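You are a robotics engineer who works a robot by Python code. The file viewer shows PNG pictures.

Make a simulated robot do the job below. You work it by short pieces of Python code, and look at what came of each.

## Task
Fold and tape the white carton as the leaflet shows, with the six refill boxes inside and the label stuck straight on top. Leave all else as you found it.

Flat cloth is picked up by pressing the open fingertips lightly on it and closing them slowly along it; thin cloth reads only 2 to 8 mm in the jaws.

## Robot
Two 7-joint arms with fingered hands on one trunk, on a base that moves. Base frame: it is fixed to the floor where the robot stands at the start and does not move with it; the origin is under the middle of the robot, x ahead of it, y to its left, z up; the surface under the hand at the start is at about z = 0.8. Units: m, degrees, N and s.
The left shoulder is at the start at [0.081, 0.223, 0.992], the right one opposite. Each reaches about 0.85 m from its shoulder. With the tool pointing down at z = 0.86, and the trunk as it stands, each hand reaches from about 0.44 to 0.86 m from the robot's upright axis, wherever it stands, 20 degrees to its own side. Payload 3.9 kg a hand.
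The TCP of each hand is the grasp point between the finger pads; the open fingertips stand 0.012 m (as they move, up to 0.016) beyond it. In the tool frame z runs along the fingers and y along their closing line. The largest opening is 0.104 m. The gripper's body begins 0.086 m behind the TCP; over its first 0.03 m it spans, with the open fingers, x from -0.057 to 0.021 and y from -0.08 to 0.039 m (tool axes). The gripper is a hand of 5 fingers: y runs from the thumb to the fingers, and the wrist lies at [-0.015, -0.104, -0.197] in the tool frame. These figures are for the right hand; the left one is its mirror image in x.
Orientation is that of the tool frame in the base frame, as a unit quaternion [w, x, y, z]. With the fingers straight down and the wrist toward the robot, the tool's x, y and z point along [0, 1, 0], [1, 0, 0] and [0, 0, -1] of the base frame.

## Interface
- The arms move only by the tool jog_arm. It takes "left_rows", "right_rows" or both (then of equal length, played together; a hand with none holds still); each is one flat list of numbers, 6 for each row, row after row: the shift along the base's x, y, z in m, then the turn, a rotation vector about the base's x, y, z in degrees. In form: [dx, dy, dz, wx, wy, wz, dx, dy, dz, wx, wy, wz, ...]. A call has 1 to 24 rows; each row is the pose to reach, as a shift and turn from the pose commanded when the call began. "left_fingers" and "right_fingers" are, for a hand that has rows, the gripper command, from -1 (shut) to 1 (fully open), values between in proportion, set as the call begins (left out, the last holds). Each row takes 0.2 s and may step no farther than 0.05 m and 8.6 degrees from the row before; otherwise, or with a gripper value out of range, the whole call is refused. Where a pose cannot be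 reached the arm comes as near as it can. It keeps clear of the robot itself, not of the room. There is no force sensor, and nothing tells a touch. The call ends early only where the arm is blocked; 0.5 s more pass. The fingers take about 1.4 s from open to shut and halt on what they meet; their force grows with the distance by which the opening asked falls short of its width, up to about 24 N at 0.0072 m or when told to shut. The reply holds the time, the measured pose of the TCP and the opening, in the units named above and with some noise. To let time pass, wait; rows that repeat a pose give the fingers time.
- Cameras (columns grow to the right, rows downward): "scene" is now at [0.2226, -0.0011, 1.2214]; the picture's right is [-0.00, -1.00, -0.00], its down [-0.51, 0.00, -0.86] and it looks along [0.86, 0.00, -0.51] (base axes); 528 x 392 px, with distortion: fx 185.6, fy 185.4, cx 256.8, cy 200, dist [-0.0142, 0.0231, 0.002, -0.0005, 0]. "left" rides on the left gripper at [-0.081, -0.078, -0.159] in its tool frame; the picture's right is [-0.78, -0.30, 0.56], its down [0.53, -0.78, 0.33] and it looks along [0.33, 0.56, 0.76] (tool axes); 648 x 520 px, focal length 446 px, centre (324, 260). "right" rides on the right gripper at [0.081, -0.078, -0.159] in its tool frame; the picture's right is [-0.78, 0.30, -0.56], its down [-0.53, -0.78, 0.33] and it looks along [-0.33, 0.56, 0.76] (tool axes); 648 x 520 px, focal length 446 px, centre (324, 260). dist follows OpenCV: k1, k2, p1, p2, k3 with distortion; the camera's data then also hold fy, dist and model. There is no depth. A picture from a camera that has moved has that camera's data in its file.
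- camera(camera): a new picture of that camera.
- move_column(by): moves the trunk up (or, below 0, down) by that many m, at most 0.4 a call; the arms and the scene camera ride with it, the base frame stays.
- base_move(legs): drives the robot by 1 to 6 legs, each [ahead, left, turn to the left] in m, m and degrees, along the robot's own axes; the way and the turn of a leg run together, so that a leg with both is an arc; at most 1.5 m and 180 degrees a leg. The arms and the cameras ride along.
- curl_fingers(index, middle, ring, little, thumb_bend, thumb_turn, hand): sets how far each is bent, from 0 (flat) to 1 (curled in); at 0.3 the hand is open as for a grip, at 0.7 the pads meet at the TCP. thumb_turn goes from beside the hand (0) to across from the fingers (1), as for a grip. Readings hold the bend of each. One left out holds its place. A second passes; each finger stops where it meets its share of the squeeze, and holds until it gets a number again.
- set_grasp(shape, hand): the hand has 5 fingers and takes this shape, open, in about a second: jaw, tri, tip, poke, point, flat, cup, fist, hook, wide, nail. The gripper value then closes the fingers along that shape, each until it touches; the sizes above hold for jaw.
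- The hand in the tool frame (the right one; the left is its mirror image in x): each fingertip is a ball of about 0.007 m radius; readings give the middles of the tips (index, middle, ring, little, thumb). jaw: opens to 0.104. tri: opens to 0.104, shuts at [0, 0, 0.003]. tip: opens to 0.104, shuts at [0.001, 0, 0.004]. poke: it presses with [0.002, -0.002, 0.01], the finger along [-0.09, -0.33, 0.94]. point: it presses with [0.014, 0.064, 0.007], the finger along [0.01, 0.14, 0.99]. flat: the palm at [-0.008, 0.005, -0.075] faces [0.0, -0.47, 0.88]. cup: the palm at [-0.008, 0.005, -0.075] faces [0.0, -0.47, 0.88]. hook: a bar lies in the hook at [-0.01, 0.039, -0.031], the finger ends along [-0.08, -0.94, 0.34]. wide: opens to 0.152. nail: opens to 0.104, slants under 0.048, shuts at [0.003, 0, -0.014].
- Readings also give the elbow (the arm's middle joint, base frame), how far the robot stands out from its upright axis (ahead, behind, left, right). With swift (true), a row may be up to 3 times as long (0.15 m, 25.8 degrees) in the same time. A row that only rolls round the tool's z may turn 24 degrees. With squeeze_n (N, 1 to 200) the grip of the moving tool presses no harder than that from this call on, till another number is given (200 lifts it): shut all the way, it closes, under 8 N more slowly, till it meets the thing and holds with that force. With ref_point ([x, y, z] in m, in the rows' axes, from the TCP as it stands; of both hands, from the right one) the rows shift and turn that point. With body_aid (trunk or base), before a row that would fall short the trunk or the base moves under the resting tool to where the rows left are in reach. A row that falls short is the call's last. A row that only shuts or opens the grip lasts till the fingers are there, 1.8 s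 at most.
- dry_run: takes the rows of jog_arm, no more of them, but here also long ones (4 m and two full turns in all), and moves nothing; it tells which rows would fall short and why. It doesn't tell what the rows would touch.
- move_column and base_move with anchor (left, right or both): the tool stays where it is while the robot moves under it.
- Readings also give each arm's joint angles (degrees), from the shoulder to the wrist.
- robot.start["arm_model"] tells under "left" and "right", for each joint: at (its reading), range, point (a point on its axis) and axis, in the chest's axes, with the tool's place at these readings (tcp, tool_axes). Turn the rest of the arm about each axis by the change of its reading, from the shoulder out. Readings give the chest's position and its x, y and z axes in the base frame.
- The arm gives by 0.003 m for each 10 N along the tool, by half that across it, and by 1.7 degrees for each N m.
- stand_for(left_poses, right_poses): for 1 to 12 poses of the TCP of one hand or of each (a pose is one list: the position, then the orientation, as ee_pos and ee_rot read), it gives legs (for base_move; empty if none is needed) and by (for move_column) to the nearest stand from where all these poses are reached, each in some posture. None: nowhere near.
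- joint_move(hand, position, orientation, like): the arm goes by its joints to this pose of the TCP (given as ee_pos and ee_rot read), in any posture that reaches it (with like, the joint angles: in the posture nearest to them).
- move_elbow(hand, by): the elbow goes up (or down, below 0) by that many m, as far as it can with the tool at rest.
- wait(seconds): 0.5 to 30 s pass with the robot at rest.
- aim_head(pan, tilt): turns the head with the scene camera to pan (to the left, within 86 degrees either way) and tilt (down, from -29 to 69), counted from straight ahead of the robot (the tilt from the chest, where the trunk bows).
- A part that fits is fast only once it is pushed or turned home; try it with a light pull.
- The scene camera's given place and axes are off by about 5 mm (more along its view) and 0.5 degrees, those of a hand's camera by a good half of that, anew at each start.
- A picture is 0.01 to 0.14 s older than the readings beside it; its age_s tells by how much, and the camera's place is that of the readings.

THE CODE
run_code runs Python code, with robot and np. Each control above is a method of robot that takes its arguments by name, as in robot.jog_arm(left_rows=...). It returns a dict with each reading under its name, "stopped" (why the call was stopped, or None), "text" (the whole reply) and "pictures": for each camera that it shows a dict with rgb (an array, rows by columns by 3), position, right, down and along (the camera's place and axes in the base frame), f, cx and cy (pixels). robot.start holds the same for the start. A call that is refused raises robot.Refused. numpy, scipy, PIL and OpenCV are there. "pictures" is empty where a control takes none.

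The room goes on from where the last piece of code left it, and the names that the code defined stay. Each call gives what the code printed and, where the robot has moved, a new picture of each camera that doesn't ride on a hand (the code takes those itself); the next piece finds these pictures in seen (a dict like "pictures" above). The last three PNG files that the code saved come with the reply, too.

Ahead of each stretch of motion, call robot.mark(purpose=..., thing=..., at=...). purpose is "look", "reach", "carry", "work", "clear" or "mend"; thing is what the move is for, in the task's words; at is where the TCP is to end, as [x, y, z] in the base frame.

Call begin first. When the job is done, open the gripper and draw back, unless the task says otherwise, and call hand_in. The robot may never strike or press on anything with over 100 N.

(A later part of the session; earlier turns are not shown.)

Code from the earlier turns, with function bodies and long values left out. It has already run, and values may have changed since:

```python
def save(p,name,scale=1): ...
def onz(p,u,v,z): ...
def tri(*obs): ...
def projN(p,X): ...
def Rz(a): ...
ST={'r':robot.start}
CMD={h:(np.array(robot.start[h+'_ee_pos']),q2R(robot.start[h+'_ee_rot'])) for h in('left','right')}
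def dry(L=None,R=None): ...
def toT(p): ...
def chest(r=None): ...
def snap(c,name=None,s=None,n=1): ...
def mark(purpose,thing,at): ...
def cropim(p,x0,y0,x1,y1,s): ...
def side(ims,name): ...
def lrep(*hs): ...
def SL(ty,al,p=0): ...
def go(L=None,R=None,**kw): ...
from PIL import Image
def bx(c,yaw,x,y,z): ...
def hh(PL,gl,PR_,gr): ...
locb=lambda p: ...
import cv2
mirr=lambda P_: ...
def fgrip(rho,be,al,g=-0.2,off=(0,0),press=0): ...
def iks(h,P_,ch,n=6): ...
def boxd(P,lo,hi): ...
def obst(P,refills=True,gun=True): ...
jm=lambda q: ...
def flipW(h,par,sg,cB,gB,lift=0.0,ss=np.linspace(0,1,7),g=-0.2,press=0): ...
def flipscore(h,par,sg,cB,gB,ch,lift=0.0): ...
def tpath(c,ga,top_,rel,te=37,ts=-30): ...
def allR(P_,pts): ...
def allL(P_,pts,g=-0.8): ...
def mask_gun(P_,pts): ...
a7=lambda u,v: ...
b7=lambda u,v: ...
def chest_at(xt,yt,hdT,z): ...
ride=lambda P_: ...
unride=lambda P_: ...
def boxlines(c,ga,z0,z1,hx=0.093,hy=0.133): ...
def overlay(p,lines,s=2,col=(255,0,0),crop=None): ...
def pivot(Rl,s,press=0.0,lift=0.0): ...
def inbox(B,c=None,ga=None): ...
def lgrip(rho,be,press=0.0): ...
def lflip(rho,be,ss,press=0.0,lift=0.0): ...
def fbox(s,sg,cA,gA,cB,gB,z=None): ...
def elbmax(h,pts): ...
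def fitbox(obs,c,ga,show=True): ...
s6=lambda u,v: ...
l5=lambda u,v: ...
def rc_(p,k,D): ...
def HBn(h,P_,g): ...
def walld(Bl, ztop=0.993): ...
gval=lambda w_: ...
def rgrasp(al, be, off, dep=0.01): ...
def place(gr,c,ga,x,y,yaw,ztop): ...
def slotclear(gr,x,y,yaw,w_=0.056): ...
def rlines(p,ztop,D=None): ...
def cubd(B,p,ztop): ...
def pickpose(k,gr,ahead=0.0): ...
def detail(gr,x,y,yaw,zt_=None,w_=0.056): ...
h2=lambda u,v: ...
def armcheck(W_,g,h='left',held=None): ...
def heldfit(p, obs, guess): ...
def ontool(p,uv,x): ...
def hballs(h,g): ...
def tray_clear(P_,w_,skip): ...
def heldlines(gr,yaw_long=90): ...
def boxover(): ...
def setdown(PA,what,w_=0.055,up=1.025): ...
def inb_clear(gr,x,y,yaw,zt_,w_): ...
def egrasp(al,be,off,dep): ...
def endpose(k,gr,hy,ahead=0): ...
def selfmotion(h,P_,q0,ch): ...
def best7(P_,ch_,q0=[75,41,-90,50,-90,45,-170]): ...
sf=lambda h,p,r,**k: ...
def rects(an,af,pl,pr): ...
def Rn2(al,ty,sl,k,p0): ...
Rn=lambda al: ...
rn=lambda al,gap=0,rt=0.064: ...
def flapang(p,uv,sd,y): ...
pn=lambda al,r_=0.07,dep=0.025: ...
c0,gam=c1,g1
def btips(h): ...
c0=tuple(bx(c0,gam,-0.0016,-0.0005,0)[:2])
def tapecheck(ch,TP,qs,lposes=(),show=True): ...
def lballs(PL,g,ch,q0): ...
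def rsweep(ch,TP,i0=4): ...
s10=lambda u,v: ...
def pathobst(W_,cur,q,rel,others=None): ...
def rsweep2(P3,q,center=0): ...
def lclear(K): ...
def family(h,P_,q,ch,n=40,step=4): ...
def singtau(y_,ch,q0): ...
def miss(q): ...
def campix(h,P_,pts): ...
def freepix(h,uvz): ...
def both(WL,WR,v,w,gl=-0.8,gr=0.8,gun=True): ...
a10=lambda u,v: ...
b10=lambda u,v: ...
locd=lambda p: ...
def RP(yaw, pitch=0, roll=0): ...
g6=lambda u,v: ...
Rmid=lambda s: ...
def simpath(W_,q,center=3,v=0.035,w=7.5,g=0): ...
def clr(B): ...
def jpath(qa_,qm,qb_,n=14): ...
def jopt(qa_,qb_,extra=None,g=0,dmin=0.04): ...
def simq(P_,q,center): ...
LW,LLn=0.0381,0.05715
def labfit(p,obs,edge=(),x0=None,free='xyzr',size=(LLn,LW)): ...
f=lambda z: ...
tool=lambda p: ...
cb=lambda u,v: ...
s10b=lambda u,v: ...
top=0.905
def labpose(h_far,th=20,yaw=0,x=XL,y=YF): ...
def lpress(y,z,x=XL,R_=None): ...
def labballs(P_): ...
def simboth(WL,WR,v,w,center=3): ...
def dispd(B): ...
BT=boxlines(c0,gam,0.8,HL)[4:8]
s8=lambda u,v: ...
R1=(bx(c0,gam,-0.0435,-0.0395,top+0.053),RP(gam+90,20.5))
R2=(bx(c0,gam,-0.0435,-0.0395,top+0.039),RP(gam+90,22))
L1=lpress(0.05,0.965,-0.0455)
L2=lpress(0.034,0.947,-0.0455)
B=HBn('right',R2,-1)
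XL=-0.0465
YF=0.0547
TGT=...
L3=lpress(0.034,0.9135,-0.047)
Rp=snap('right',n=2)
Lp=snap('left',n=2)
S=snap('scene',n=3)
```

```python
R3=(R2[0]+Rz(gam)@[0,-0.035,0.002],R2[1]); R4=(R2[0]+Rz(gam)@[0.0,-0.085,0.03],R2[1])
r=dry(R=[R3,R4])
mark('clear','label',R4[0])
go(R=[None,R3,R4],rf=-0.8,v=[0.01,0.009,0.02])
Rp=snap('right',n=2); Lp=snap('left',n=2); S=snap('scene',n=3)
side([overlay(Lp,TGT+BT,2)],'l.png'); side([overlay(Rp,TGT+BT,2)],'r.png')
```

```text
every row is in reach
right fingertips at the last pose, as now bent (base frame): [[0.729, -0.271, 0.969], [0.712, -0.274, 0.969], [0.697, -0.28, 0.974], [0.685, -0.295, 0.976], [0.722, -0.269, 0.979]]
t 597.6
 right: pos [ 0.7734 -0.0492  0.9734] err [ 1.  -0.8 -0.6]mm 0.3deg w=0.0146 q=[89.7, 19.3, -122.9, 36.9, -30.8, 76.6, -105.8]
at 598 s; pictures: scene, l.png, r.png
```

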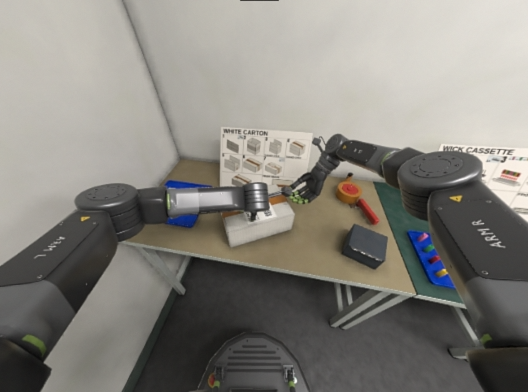

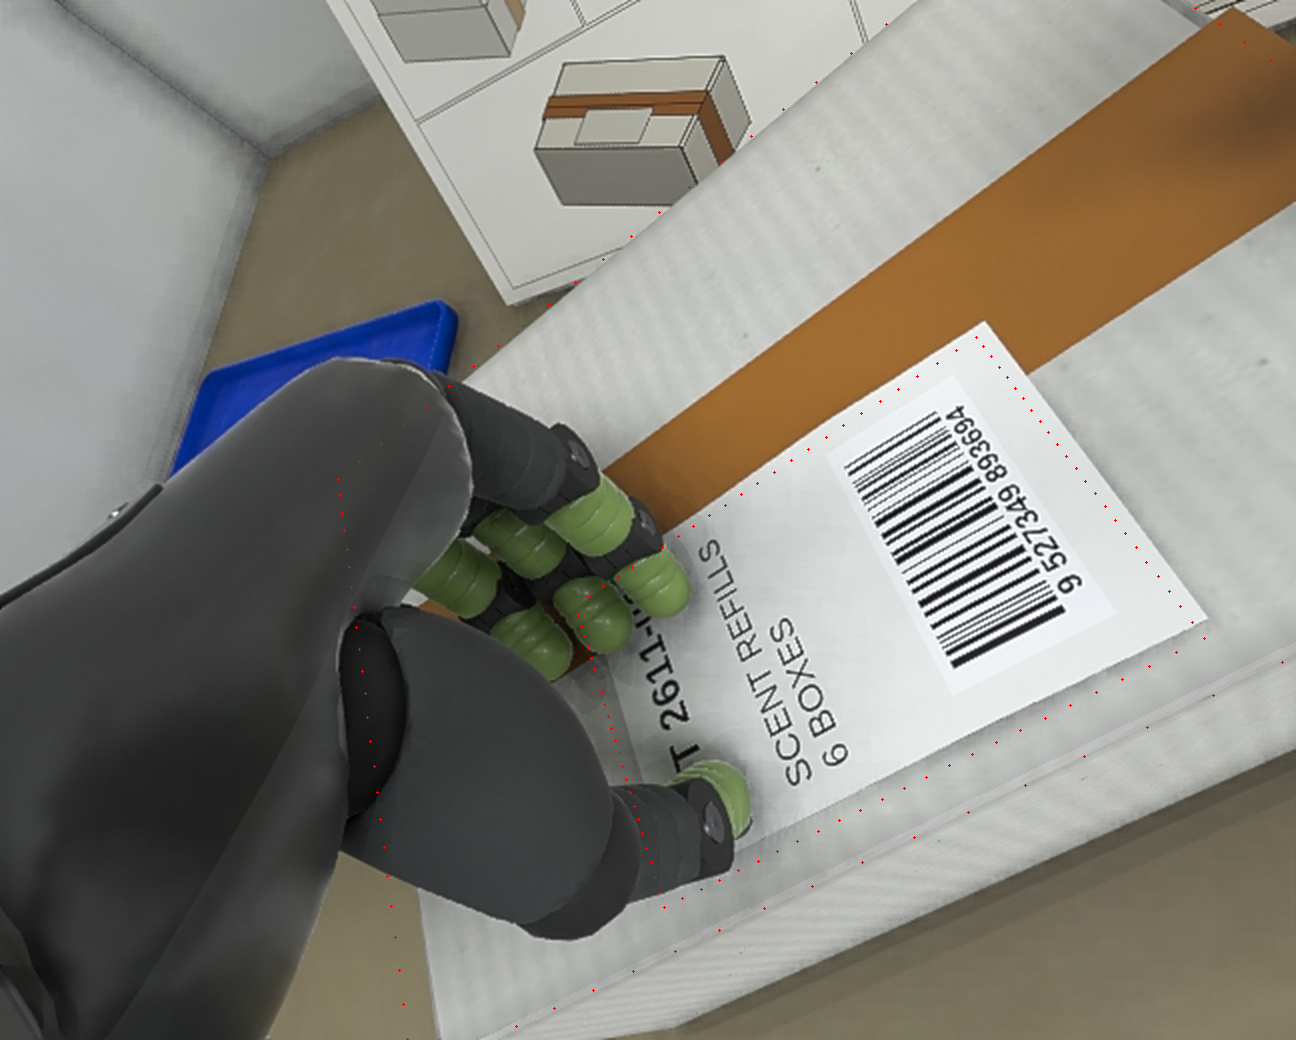

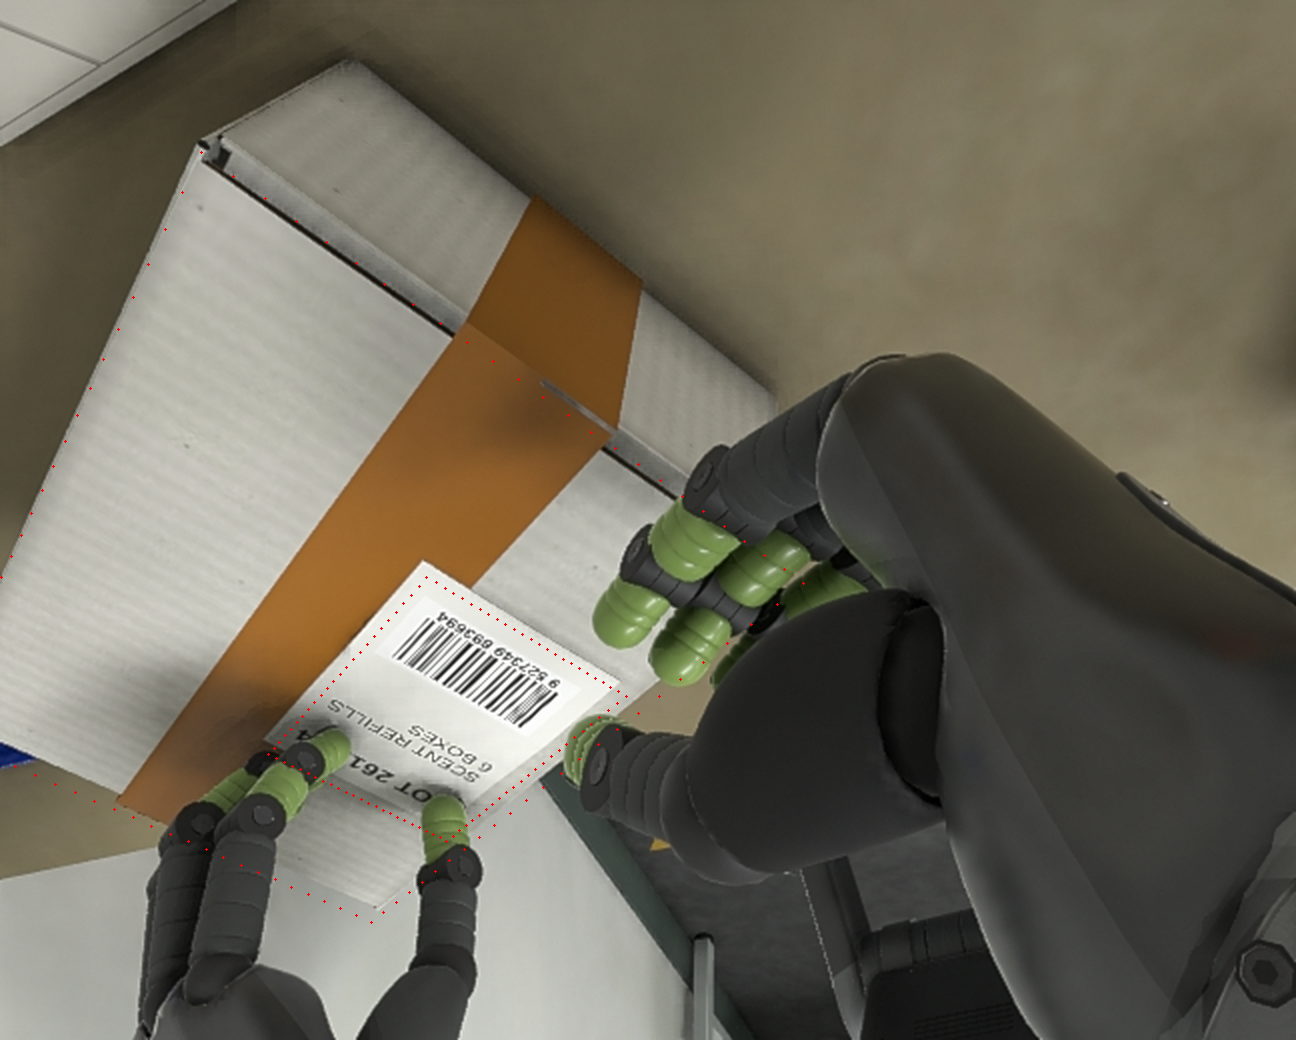

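```python
for n_,a,b in (('BR',(985,321),(423,561)),('BL',(1208,619),(620,683))):
    r_=tri((Lp,*h2(*a)),(Rp,*h2(*b))); print(n_,locb(r_[0]),r_[1])
print('tape corner',locb(tri((Lp,*h2(1232,8)),(Rp,*h2(467,322)))[0]))
side([cropim(Lp,310,150,620,440,4)],'H.png')
```

```text
BR [-0.0049 -0.063   0.9033] [0.0002, 0.0002]
BL [-0.0811 -0.0617  0.9028] [0.0006, 0.0006]
tape corner [ 0.0259 -0.1372  0.9034]
at 598 s; pictures: H.png
```

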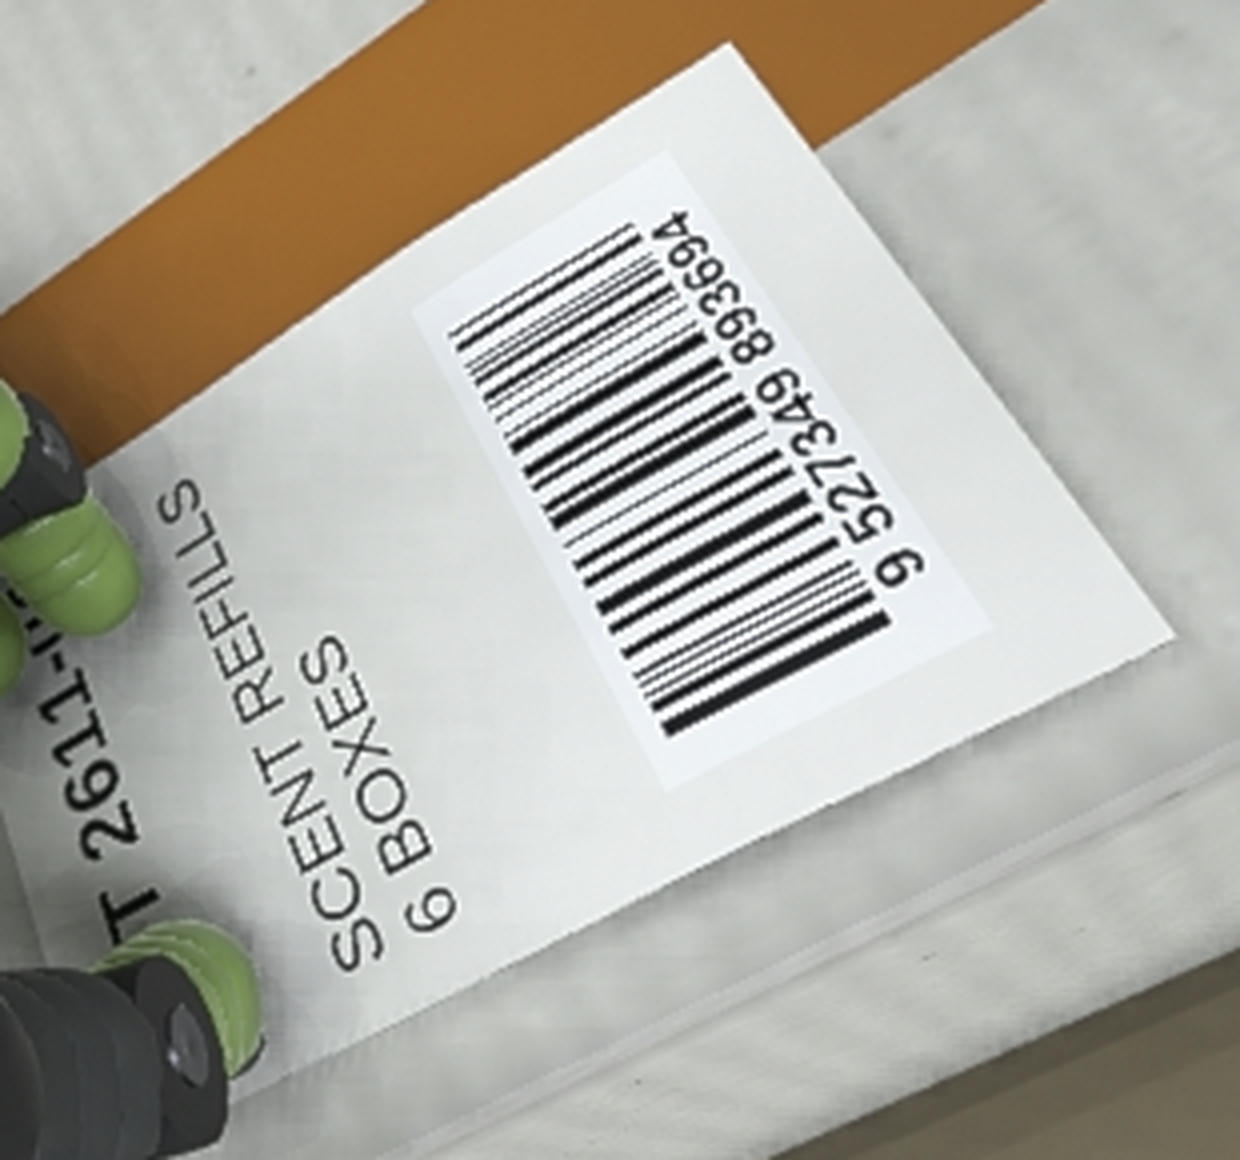

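```python
XP=-0.043; W_=[]; V_=[]; yp=0.034
for y_ in (0.008,-0.019,-0.046):
    W_+=[lpress(yp-0.002,0.926,XP),lpress(y_,0.926,XP),lpress(y_,0.9138,XP),lpress(y_,0.9138,XP)]; V_+=[0.013,0.014,0.0042,0.01]; yp=y_
print(hh(W_[-1],-0.2,CMD['right'],-0.7)); r=dry(L=W_)
if 'every row' in r['text']:
    mark('work','label',W_[-1][0])
    go(L=W_,v=V_)
    btips('left')
    Rp=snap('right',n=2); Lp=snap('left',n=2)
    side([overlay(Lp,BT,2)],'l.png'); side([cropim(Rp,100,250,350,460,5)],'r.png')
```

```text
hands 41 (imcp,ttip)
every row is in reach
left fingertips at the last pose, as now bent (base frame): [[0.733, -0.199, 0.911], [0.729, -0.182, 0.911], [0.726, -0.166, 0.915], [0.724, -0.15, 0.927], [0.683, -0.203, 0.911]]
t 602.2
 left: pos [0.7355 0.0193 0.9172] err [ 1.  -1.   3.4]mm 0.1deg w=0.0344 q=[75.6, -0.5, -94.9, 68.7, -140.3, 82.5, -83.8]
left [[-0.02, -0.0532, 0.9124], [-0.0193, -0.0365, 0.9119], [-0.0198, -0.0207, 0.9163], [-0.0179, -0.0037, 0.9284], [-0.0685, -0.0475, 0.9122]]
at 602 s; pictures: scene, l.png, r.png
```

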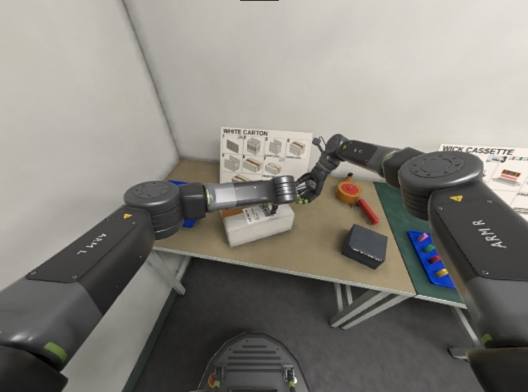

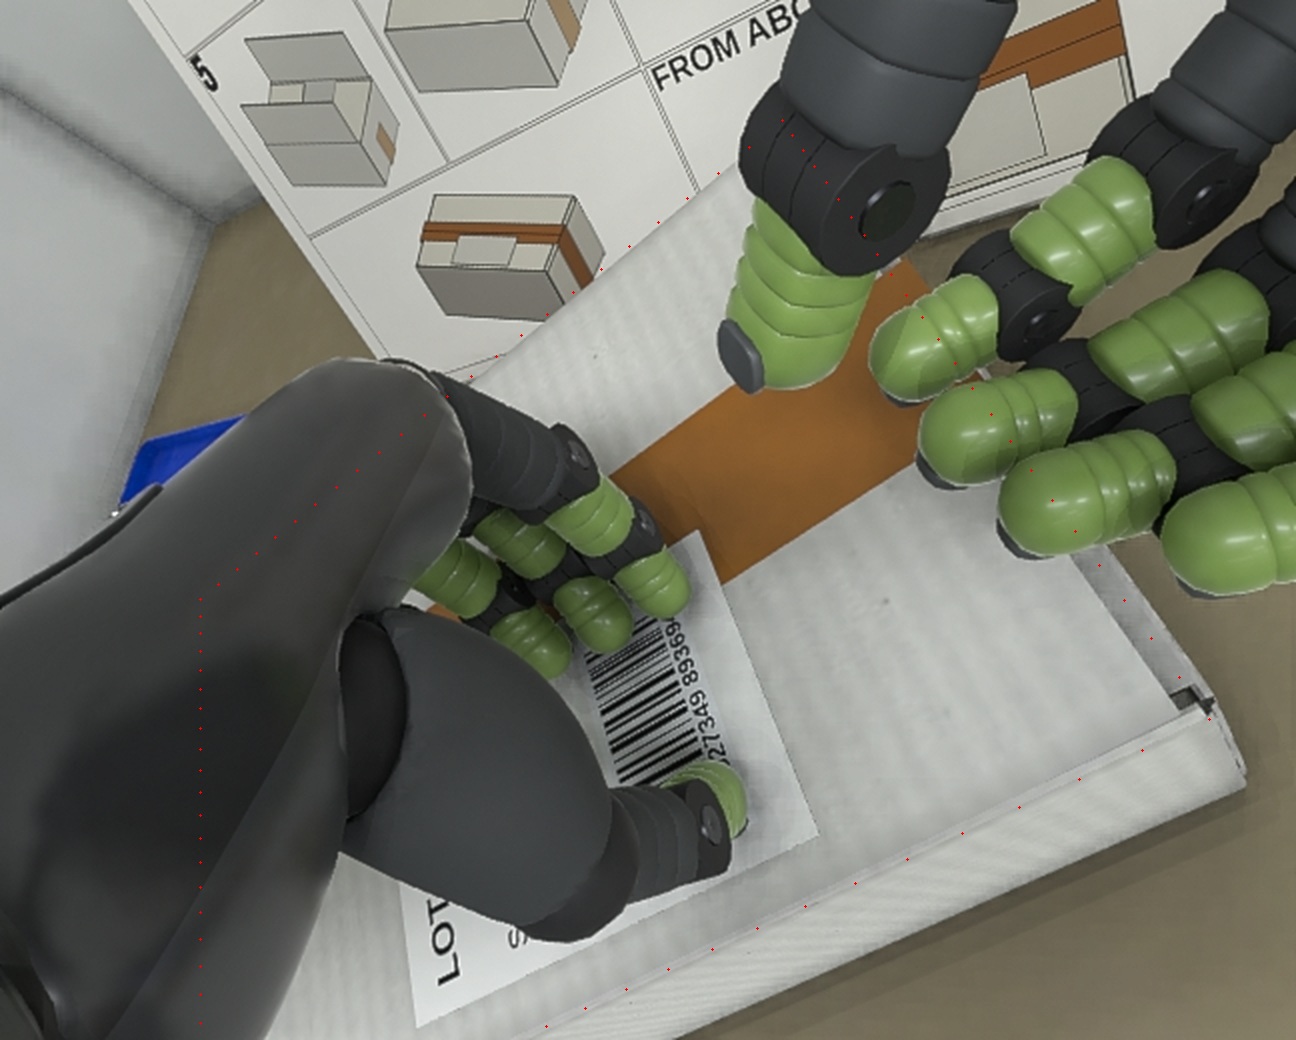

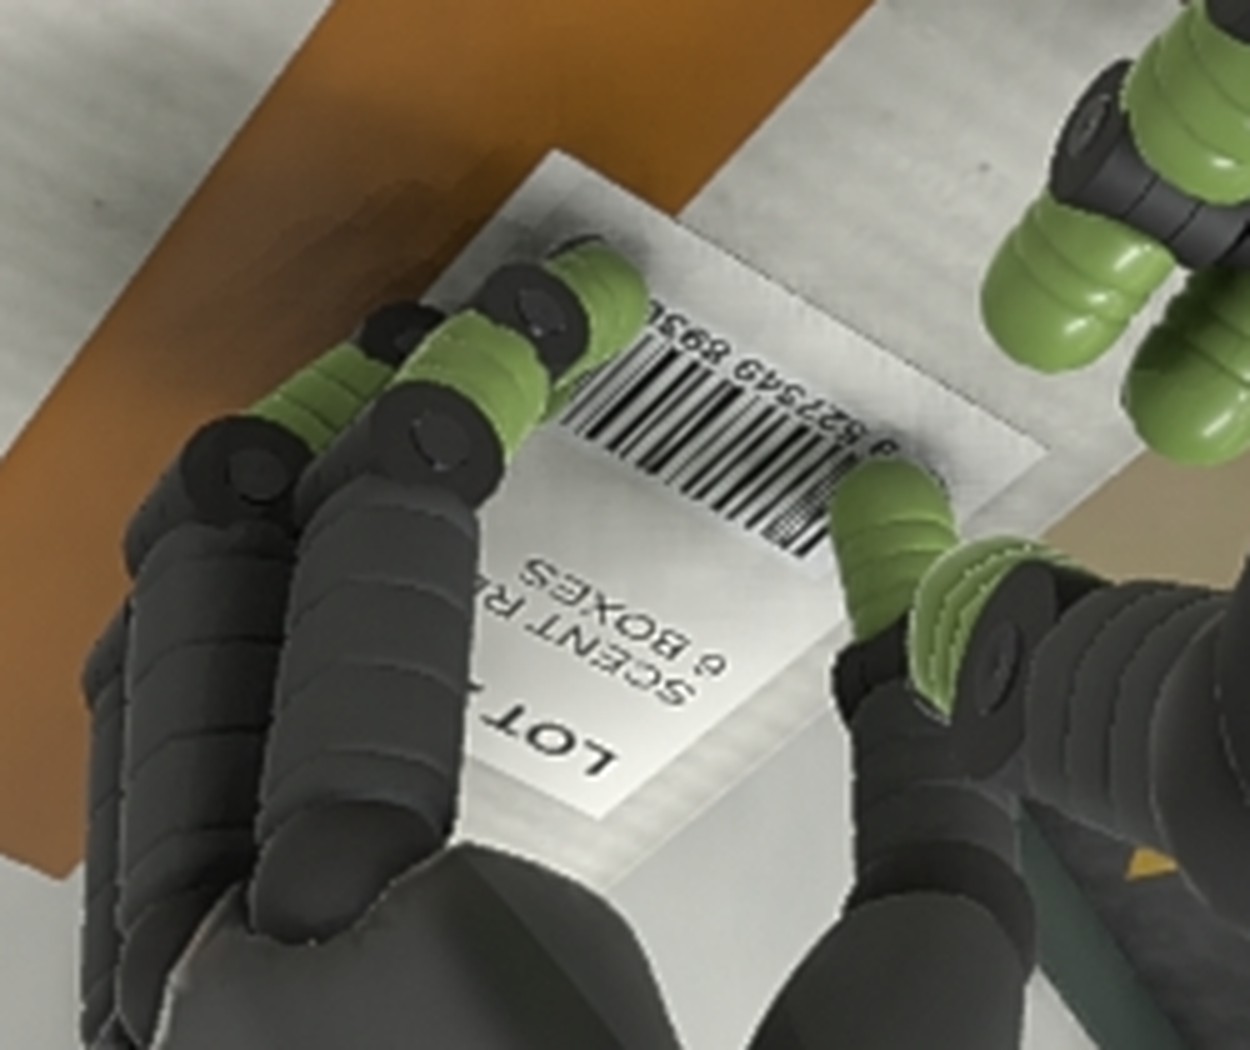

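```python
mark('work','label',lpress(0.036,0.9138,XP)[0])
go(L=[lpress(-0.046,0.927,XP)],v=0.014,quiet=True)
W_=[lpress(-0.047,0.927,XP),lpress(-0.047,0.927,XP),lpress(-0.047,0.9138,XP),lpress(-0.047,0.9138,XP)]; V_=[0.01,0.01,0.0045,0.01]; yp=-0.047
for y_ in (-0.019,0.009,0.037):
    W_+=[lpress(yp+0.002,0.926,XP),lpress(y_,0.926,XP),lpress(y_,0.9138,XP),lpress(y_,0.9138,XP)]; V_+=[0.013,0.014,0.0062,0.01]; yp=y_
go(L=W_,lf=-0.92,v=V_)
btips('left')
Rp=snap('right',n=2); Lp=snap('left',n=2)
side([overlay(Lp,BT,2)],'l.png')
```

```text
t 608.8
 left: pos [0.695  0.0931 0.917 ] err [1.1 0.4 3.2]mm 0.2deg w=0.0056 q=[75.4, 14.8, -95.6, 87.9, -142.1, 84.8, -80.4]
left [[-0.0331, 0.0327, 0.9119], [-0.0322, 0.049, 0.912], [-0.0321, 0.0653, 0.9157], [-0.03, 0.0807, 0.9283], [-0.0536, 0.0388, 0.913]]
at 609 s; pictures: scene, l.png
```

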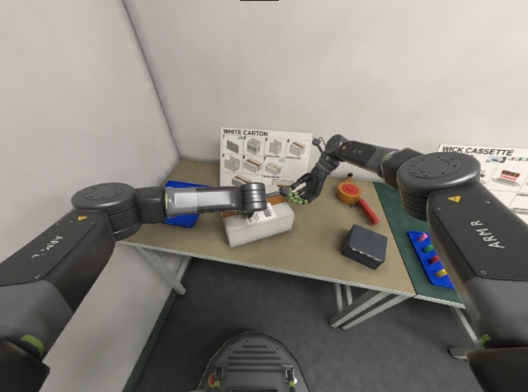

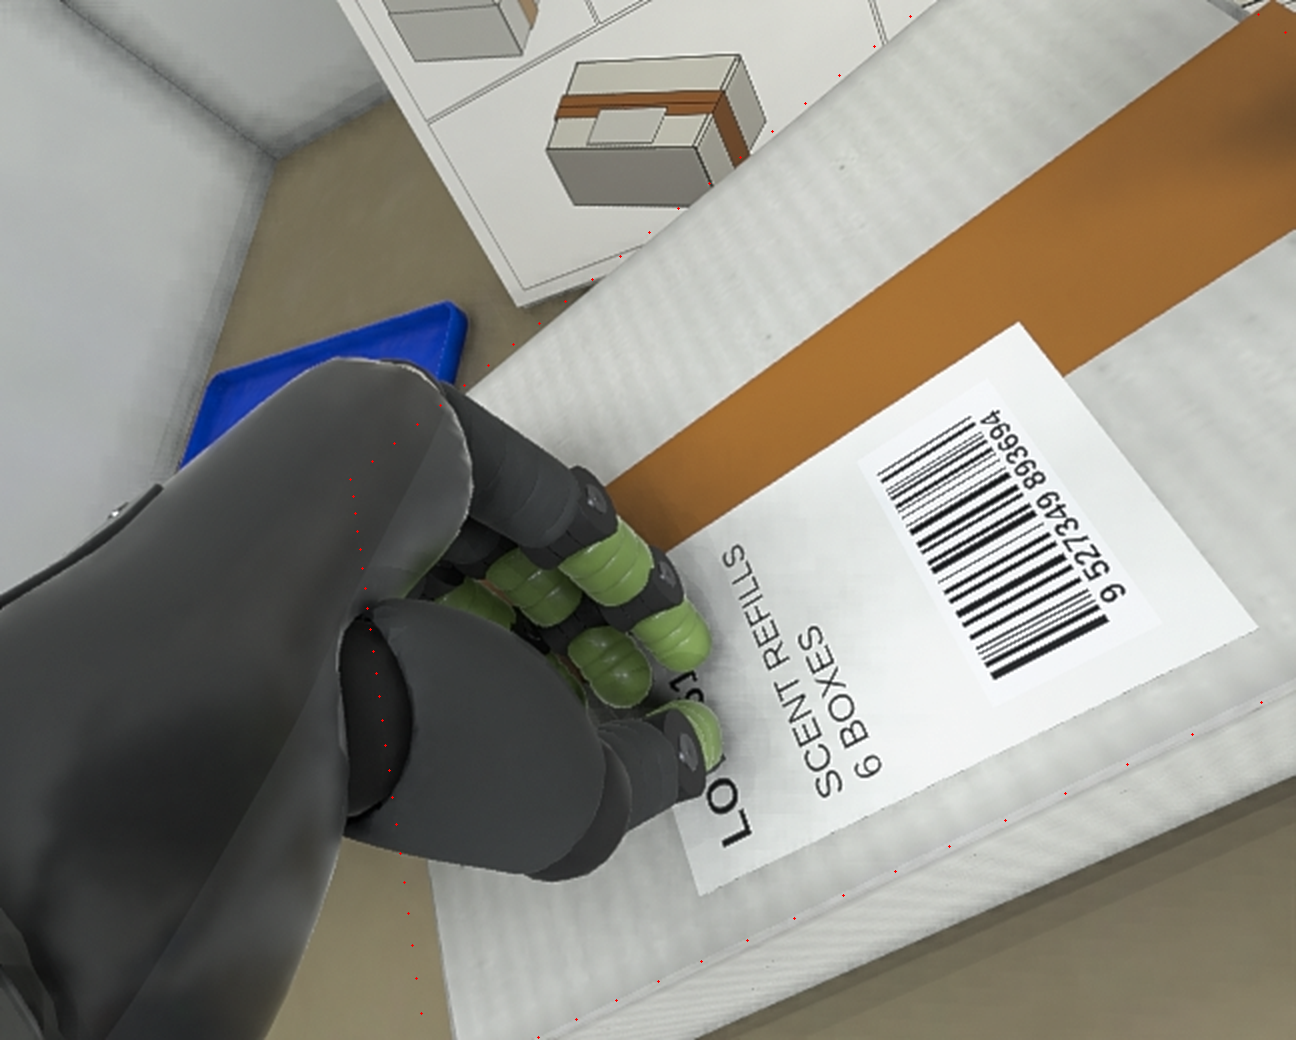

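```python
La_=lpress(0.042,0.96,XP); Lb_=(bx(c0,gam,-0.075,0.15,1.035),SL(gam-5,10,0))
Ra_=(CMD['right'][0]+Rz(gam)@[-0.01,-0.02,0.035],CMD['right'][1]); Rb_=(np.array([0.73,-0.15,1.06]),RP(gam+75,28))
qL=np.array(ST['r']['left_joint angles'],float); qR=np.array(ST['r']['right_joint angles'],float); ch=chest()
P_=simboth([La_,Lb_],[Ra_,Rb_],0.03,6)
r=dry(L=[La_,Lb_],R=[Ra_,Rb_])
if 'every row' in r['text']:
    mark('clear','white carton',Lb_[0])
    go(L=[La_],R=[Ra_],v=0.02,quiet=True)
    go(L=[Lb_],R=[Rb_],lf=1,rf=1,v=0.022,w=5)
    Rp=snap('right',n=3); Lp=snap('left',n=3); S=snap('scene',n=5)
    save(Lp,'l.png',2); save(Rp,'r.png',2); save(S,'s.png',3)
```

```text
7 arms,clrR,clrL,-eL,-eR,jm,wall [ 65.  31.  20.  -0.  -0.  33. 118.] [[89, 22, -114, 38, -39, 80, -103], [92, 42, -100, 66, -58, 77, -82]] [93, 50, -97, 77, -63, 77, -71] [  97.   43. -103.  121. -129.   76.  -76.]
every row is in reach
left fingertips at the last pose, as now bent (base frame): [[0.646, -0.018, 1.033], [0.644, -0.001, 1.03], [0.643, 0.015, 1.031], [0.643, 0.032, 1.04], [0.625, -0.014, 1.032]]
right fingertips at the last pose, as now bent (base frame): [[0.659, -0.363, 1.045], [0.642, -0.362, 1.045], [0.626, -0.365, 1.046], [0.609, -0.376, 1.05], [0.653, -0.349, 1.072]]
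t 612.6
 left: pos [0.6108 0.1755 1.0342] err [ 0.1 -0.1 -0.8]mm 0.4deg w=0.1509 q=[82.0, 43.6, -85.9, 122.1, -133.7, 85.3, -83.0]
 right: pos [ 0.7316 -0.1493  1.058 ] err [ 1.6  0.7 -2. ]mm 0.2deg w=0.1518 q=[111.3, 46.2, -127.1, 78.4, -45.0, 65.6, -79.1]
at 613 s; pictures: scene, l.png, r.png, s.png
```

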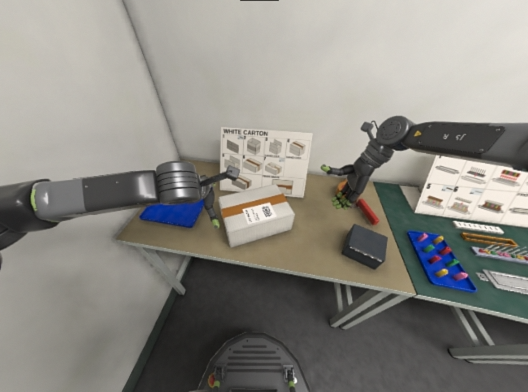

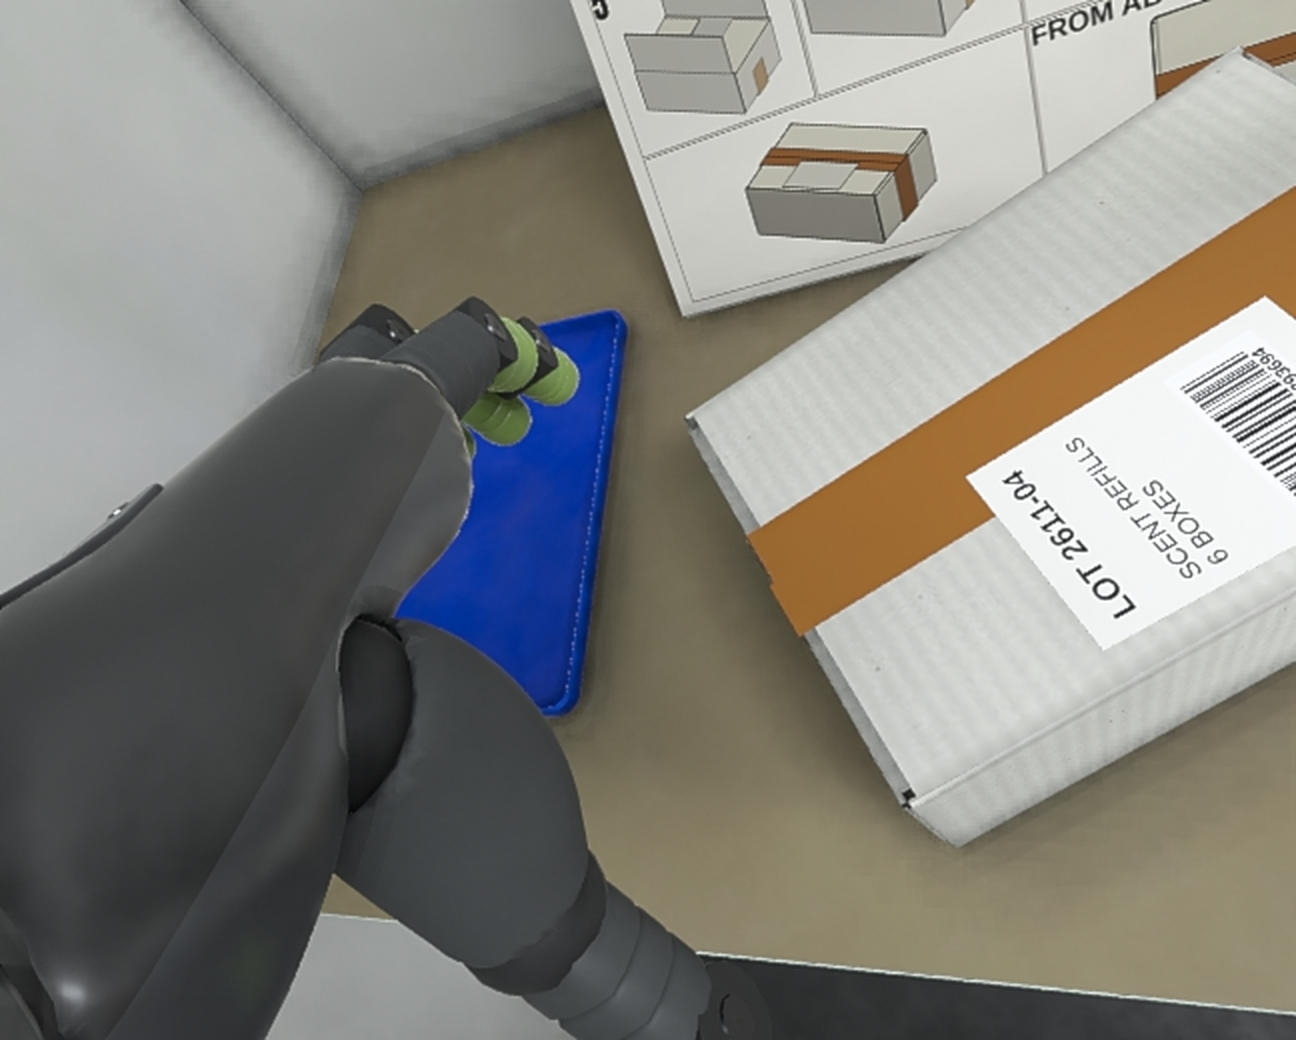

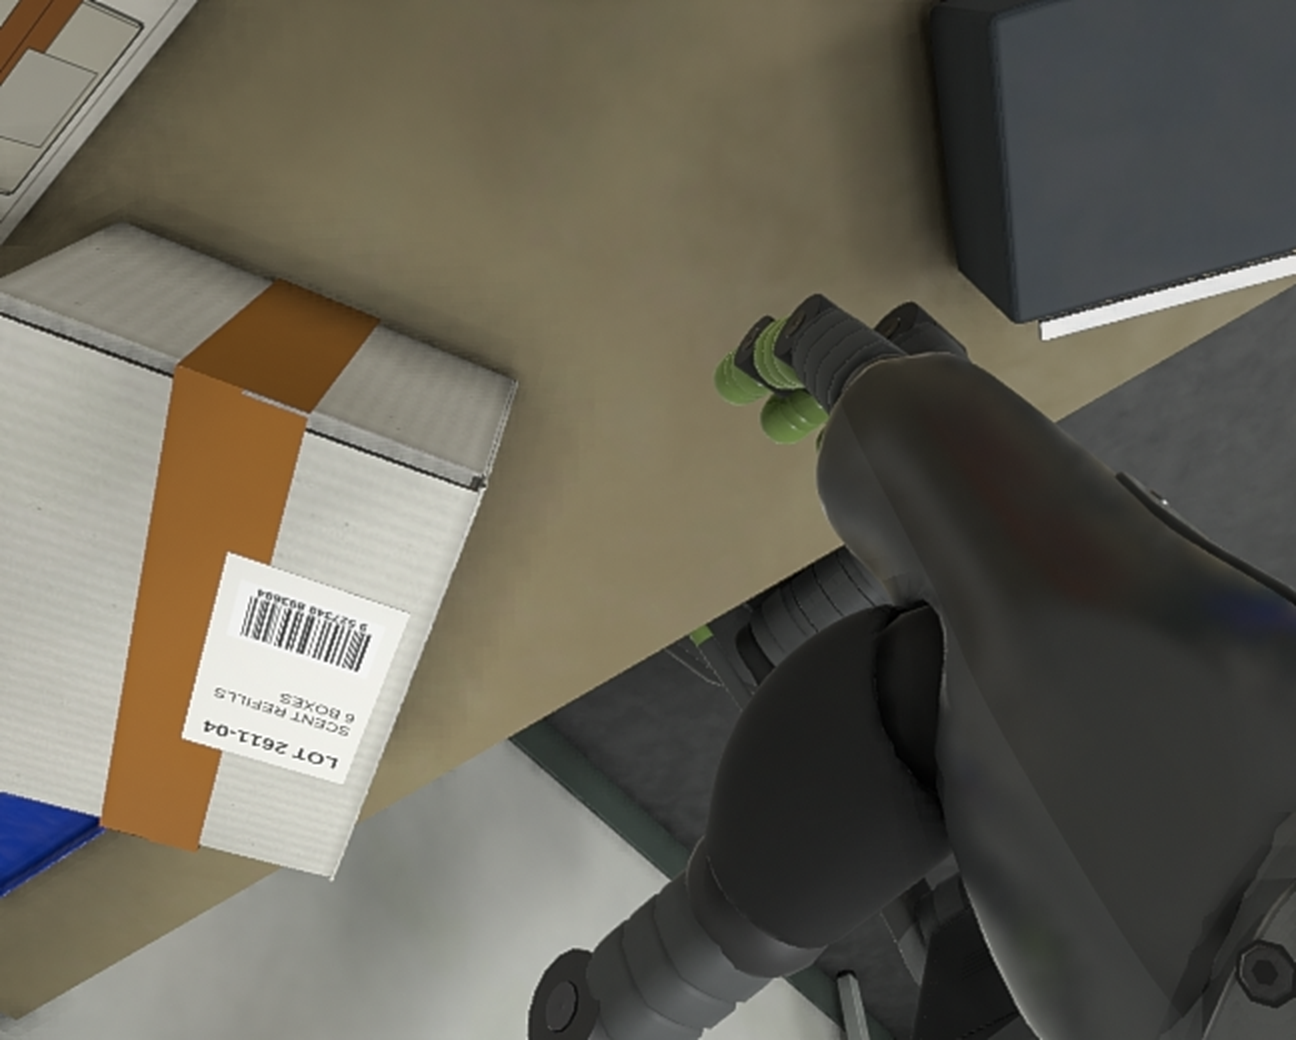

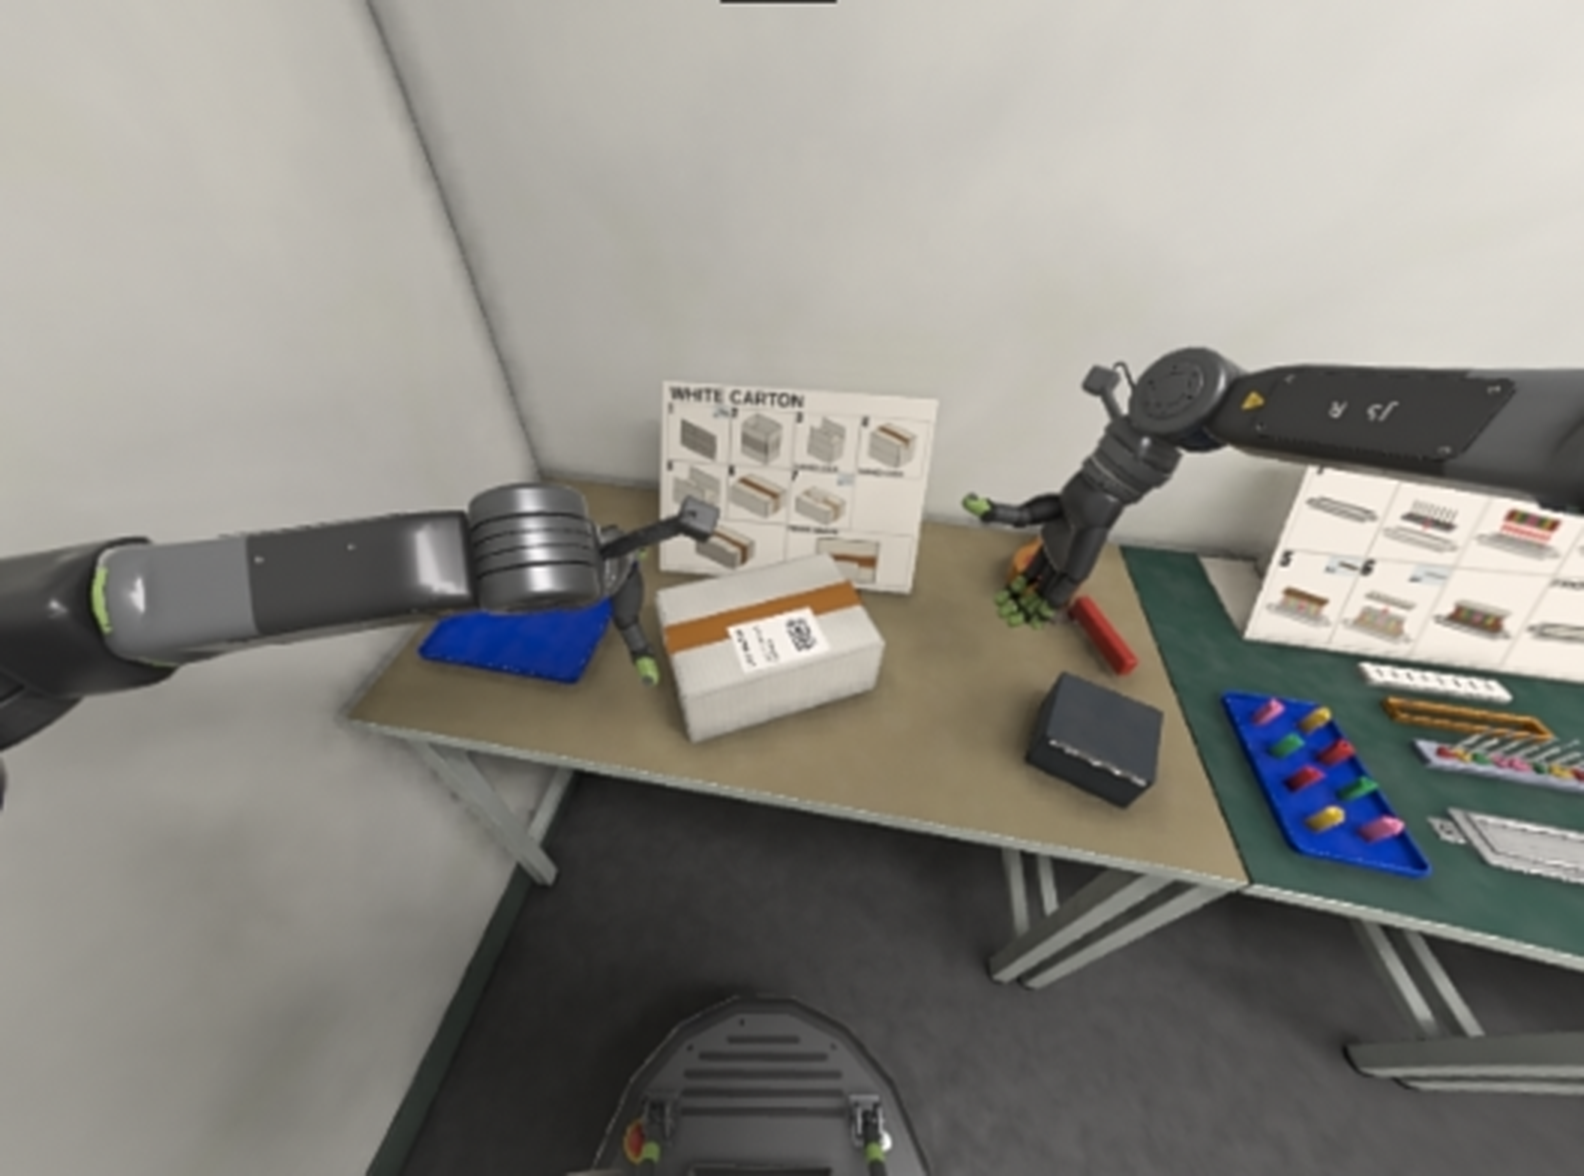

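```python
q_=[locb(onz(Rp,*h2(*uv),0.905)) for uv in((227,553),(410,614),(344,783),(182,738))]
tp=[locb(onz(Rp,*h2(*uv),0.905)) for uv in((306,425),(199,850))]; ed=[locb(onz(Rp,*h2(*uv),0.9035)) for uv in((484,490),(333,880))]
a_=lambda p,q:np.degrees(np.arctan2(q[0]-p[0],q[1]-p[1]))
print('label',q_,'angle to tape',round((a_(q_[0],q_[3])+a_(q_[1],q_[2]))/2-a_(*tp),1),'centre off',round(np.mean(q_,0)[1]-np.mean(ed,0)[1],4),'edge gap',round((q_[1][0]+q_[2][0])/2-np.mean(ed,0)[0],4))
S0=toT(robot.start['pictures']['scene'])
def topview(p,z=0.81):
    xs=np.arange(1.14,0.54,-0.001); ys=np.arange(0.62,-0.9,-0.001); Xg,Yg=np.meshgrid(xs,ys,indexing='ij')
    u,v=projN(p,np.c_[Xg.ravel(),Yg.ravel(),np.full(Xg.size,z)])
    return cv2.remap(p['rgb'],u.reshape(Xg.shape).astype(np.float32),v.reshape(Xg.shape).astype(np.float32),cv2.INTER_CUBIC)
Image.fromarray(np.vstack([topview(S0),topview(S)])).save('cmp.png')
```

```text
label [array([-0.0018, -0.06  ,  0.905 ]), array([-0.0777, -0.0599,  0.905 ]), array([-0.0768,  0.0528,  0.905 ]), array([-0.0008,  0.0536,  0.905 ])] angle to tape 1.0 centre off -0.0039 edge gap 0.011
at 613 s; pictures: cmp.png
```

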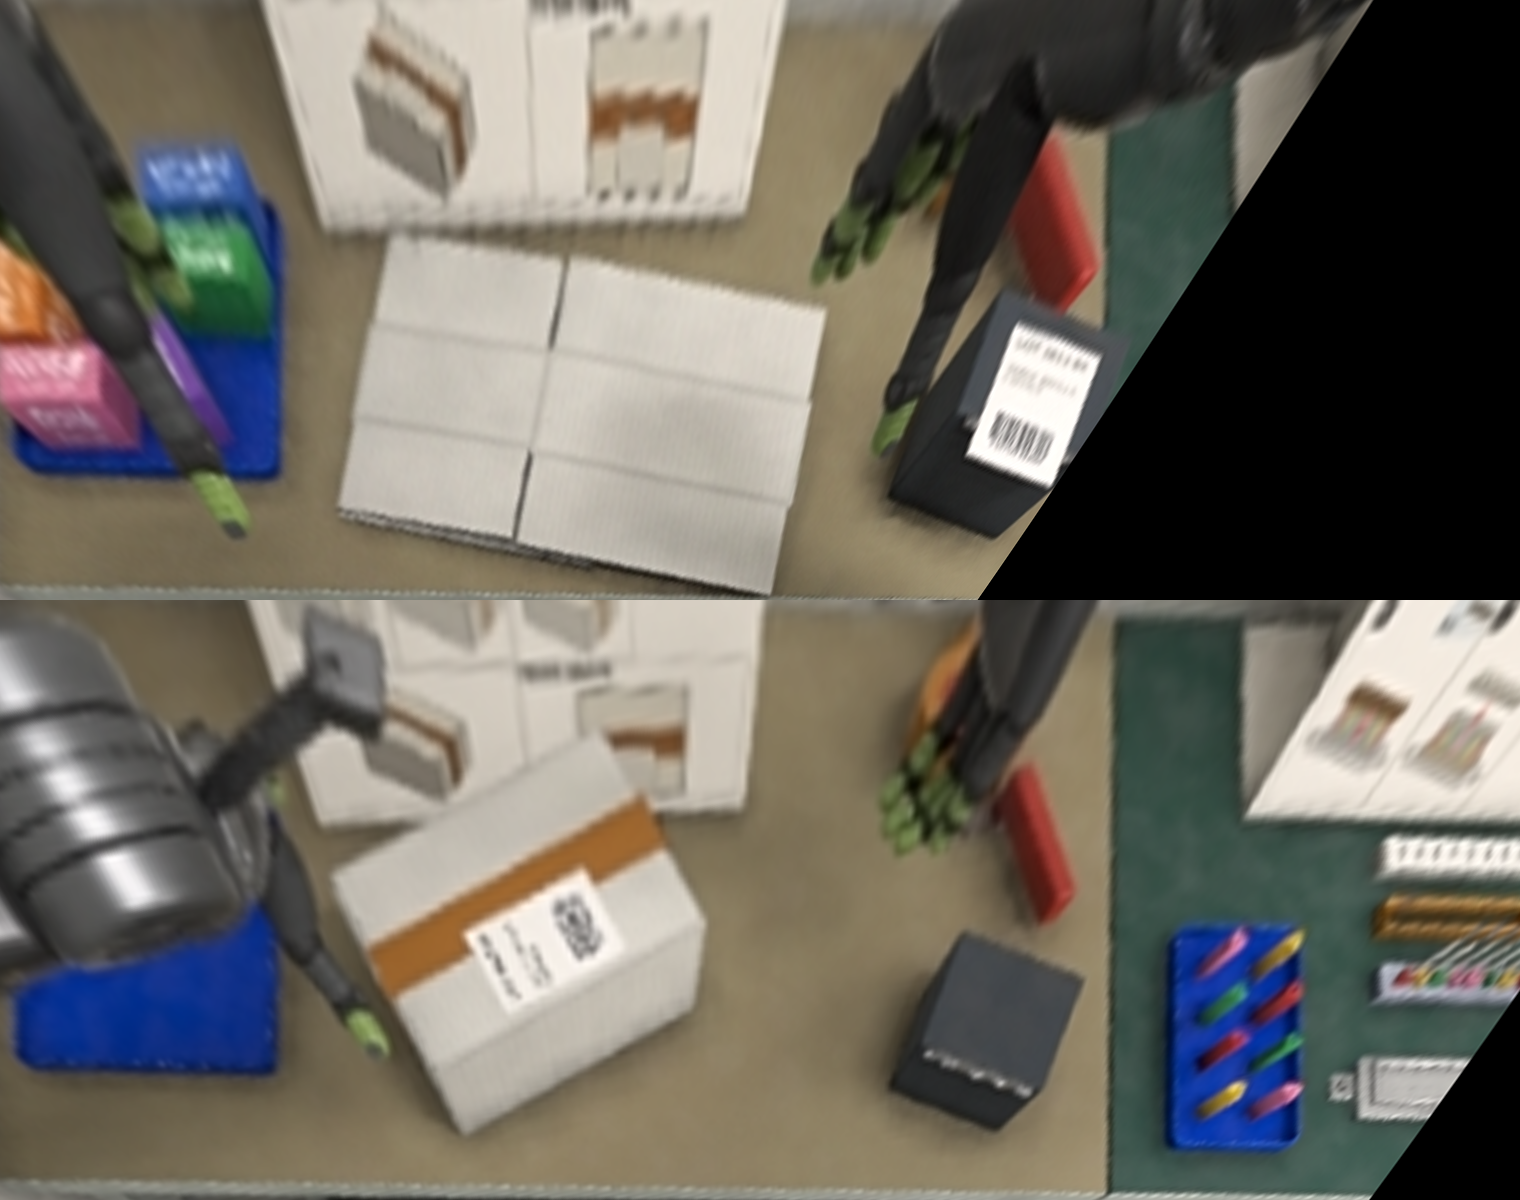

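Request:
hand_in()

```text
Handed in.
```

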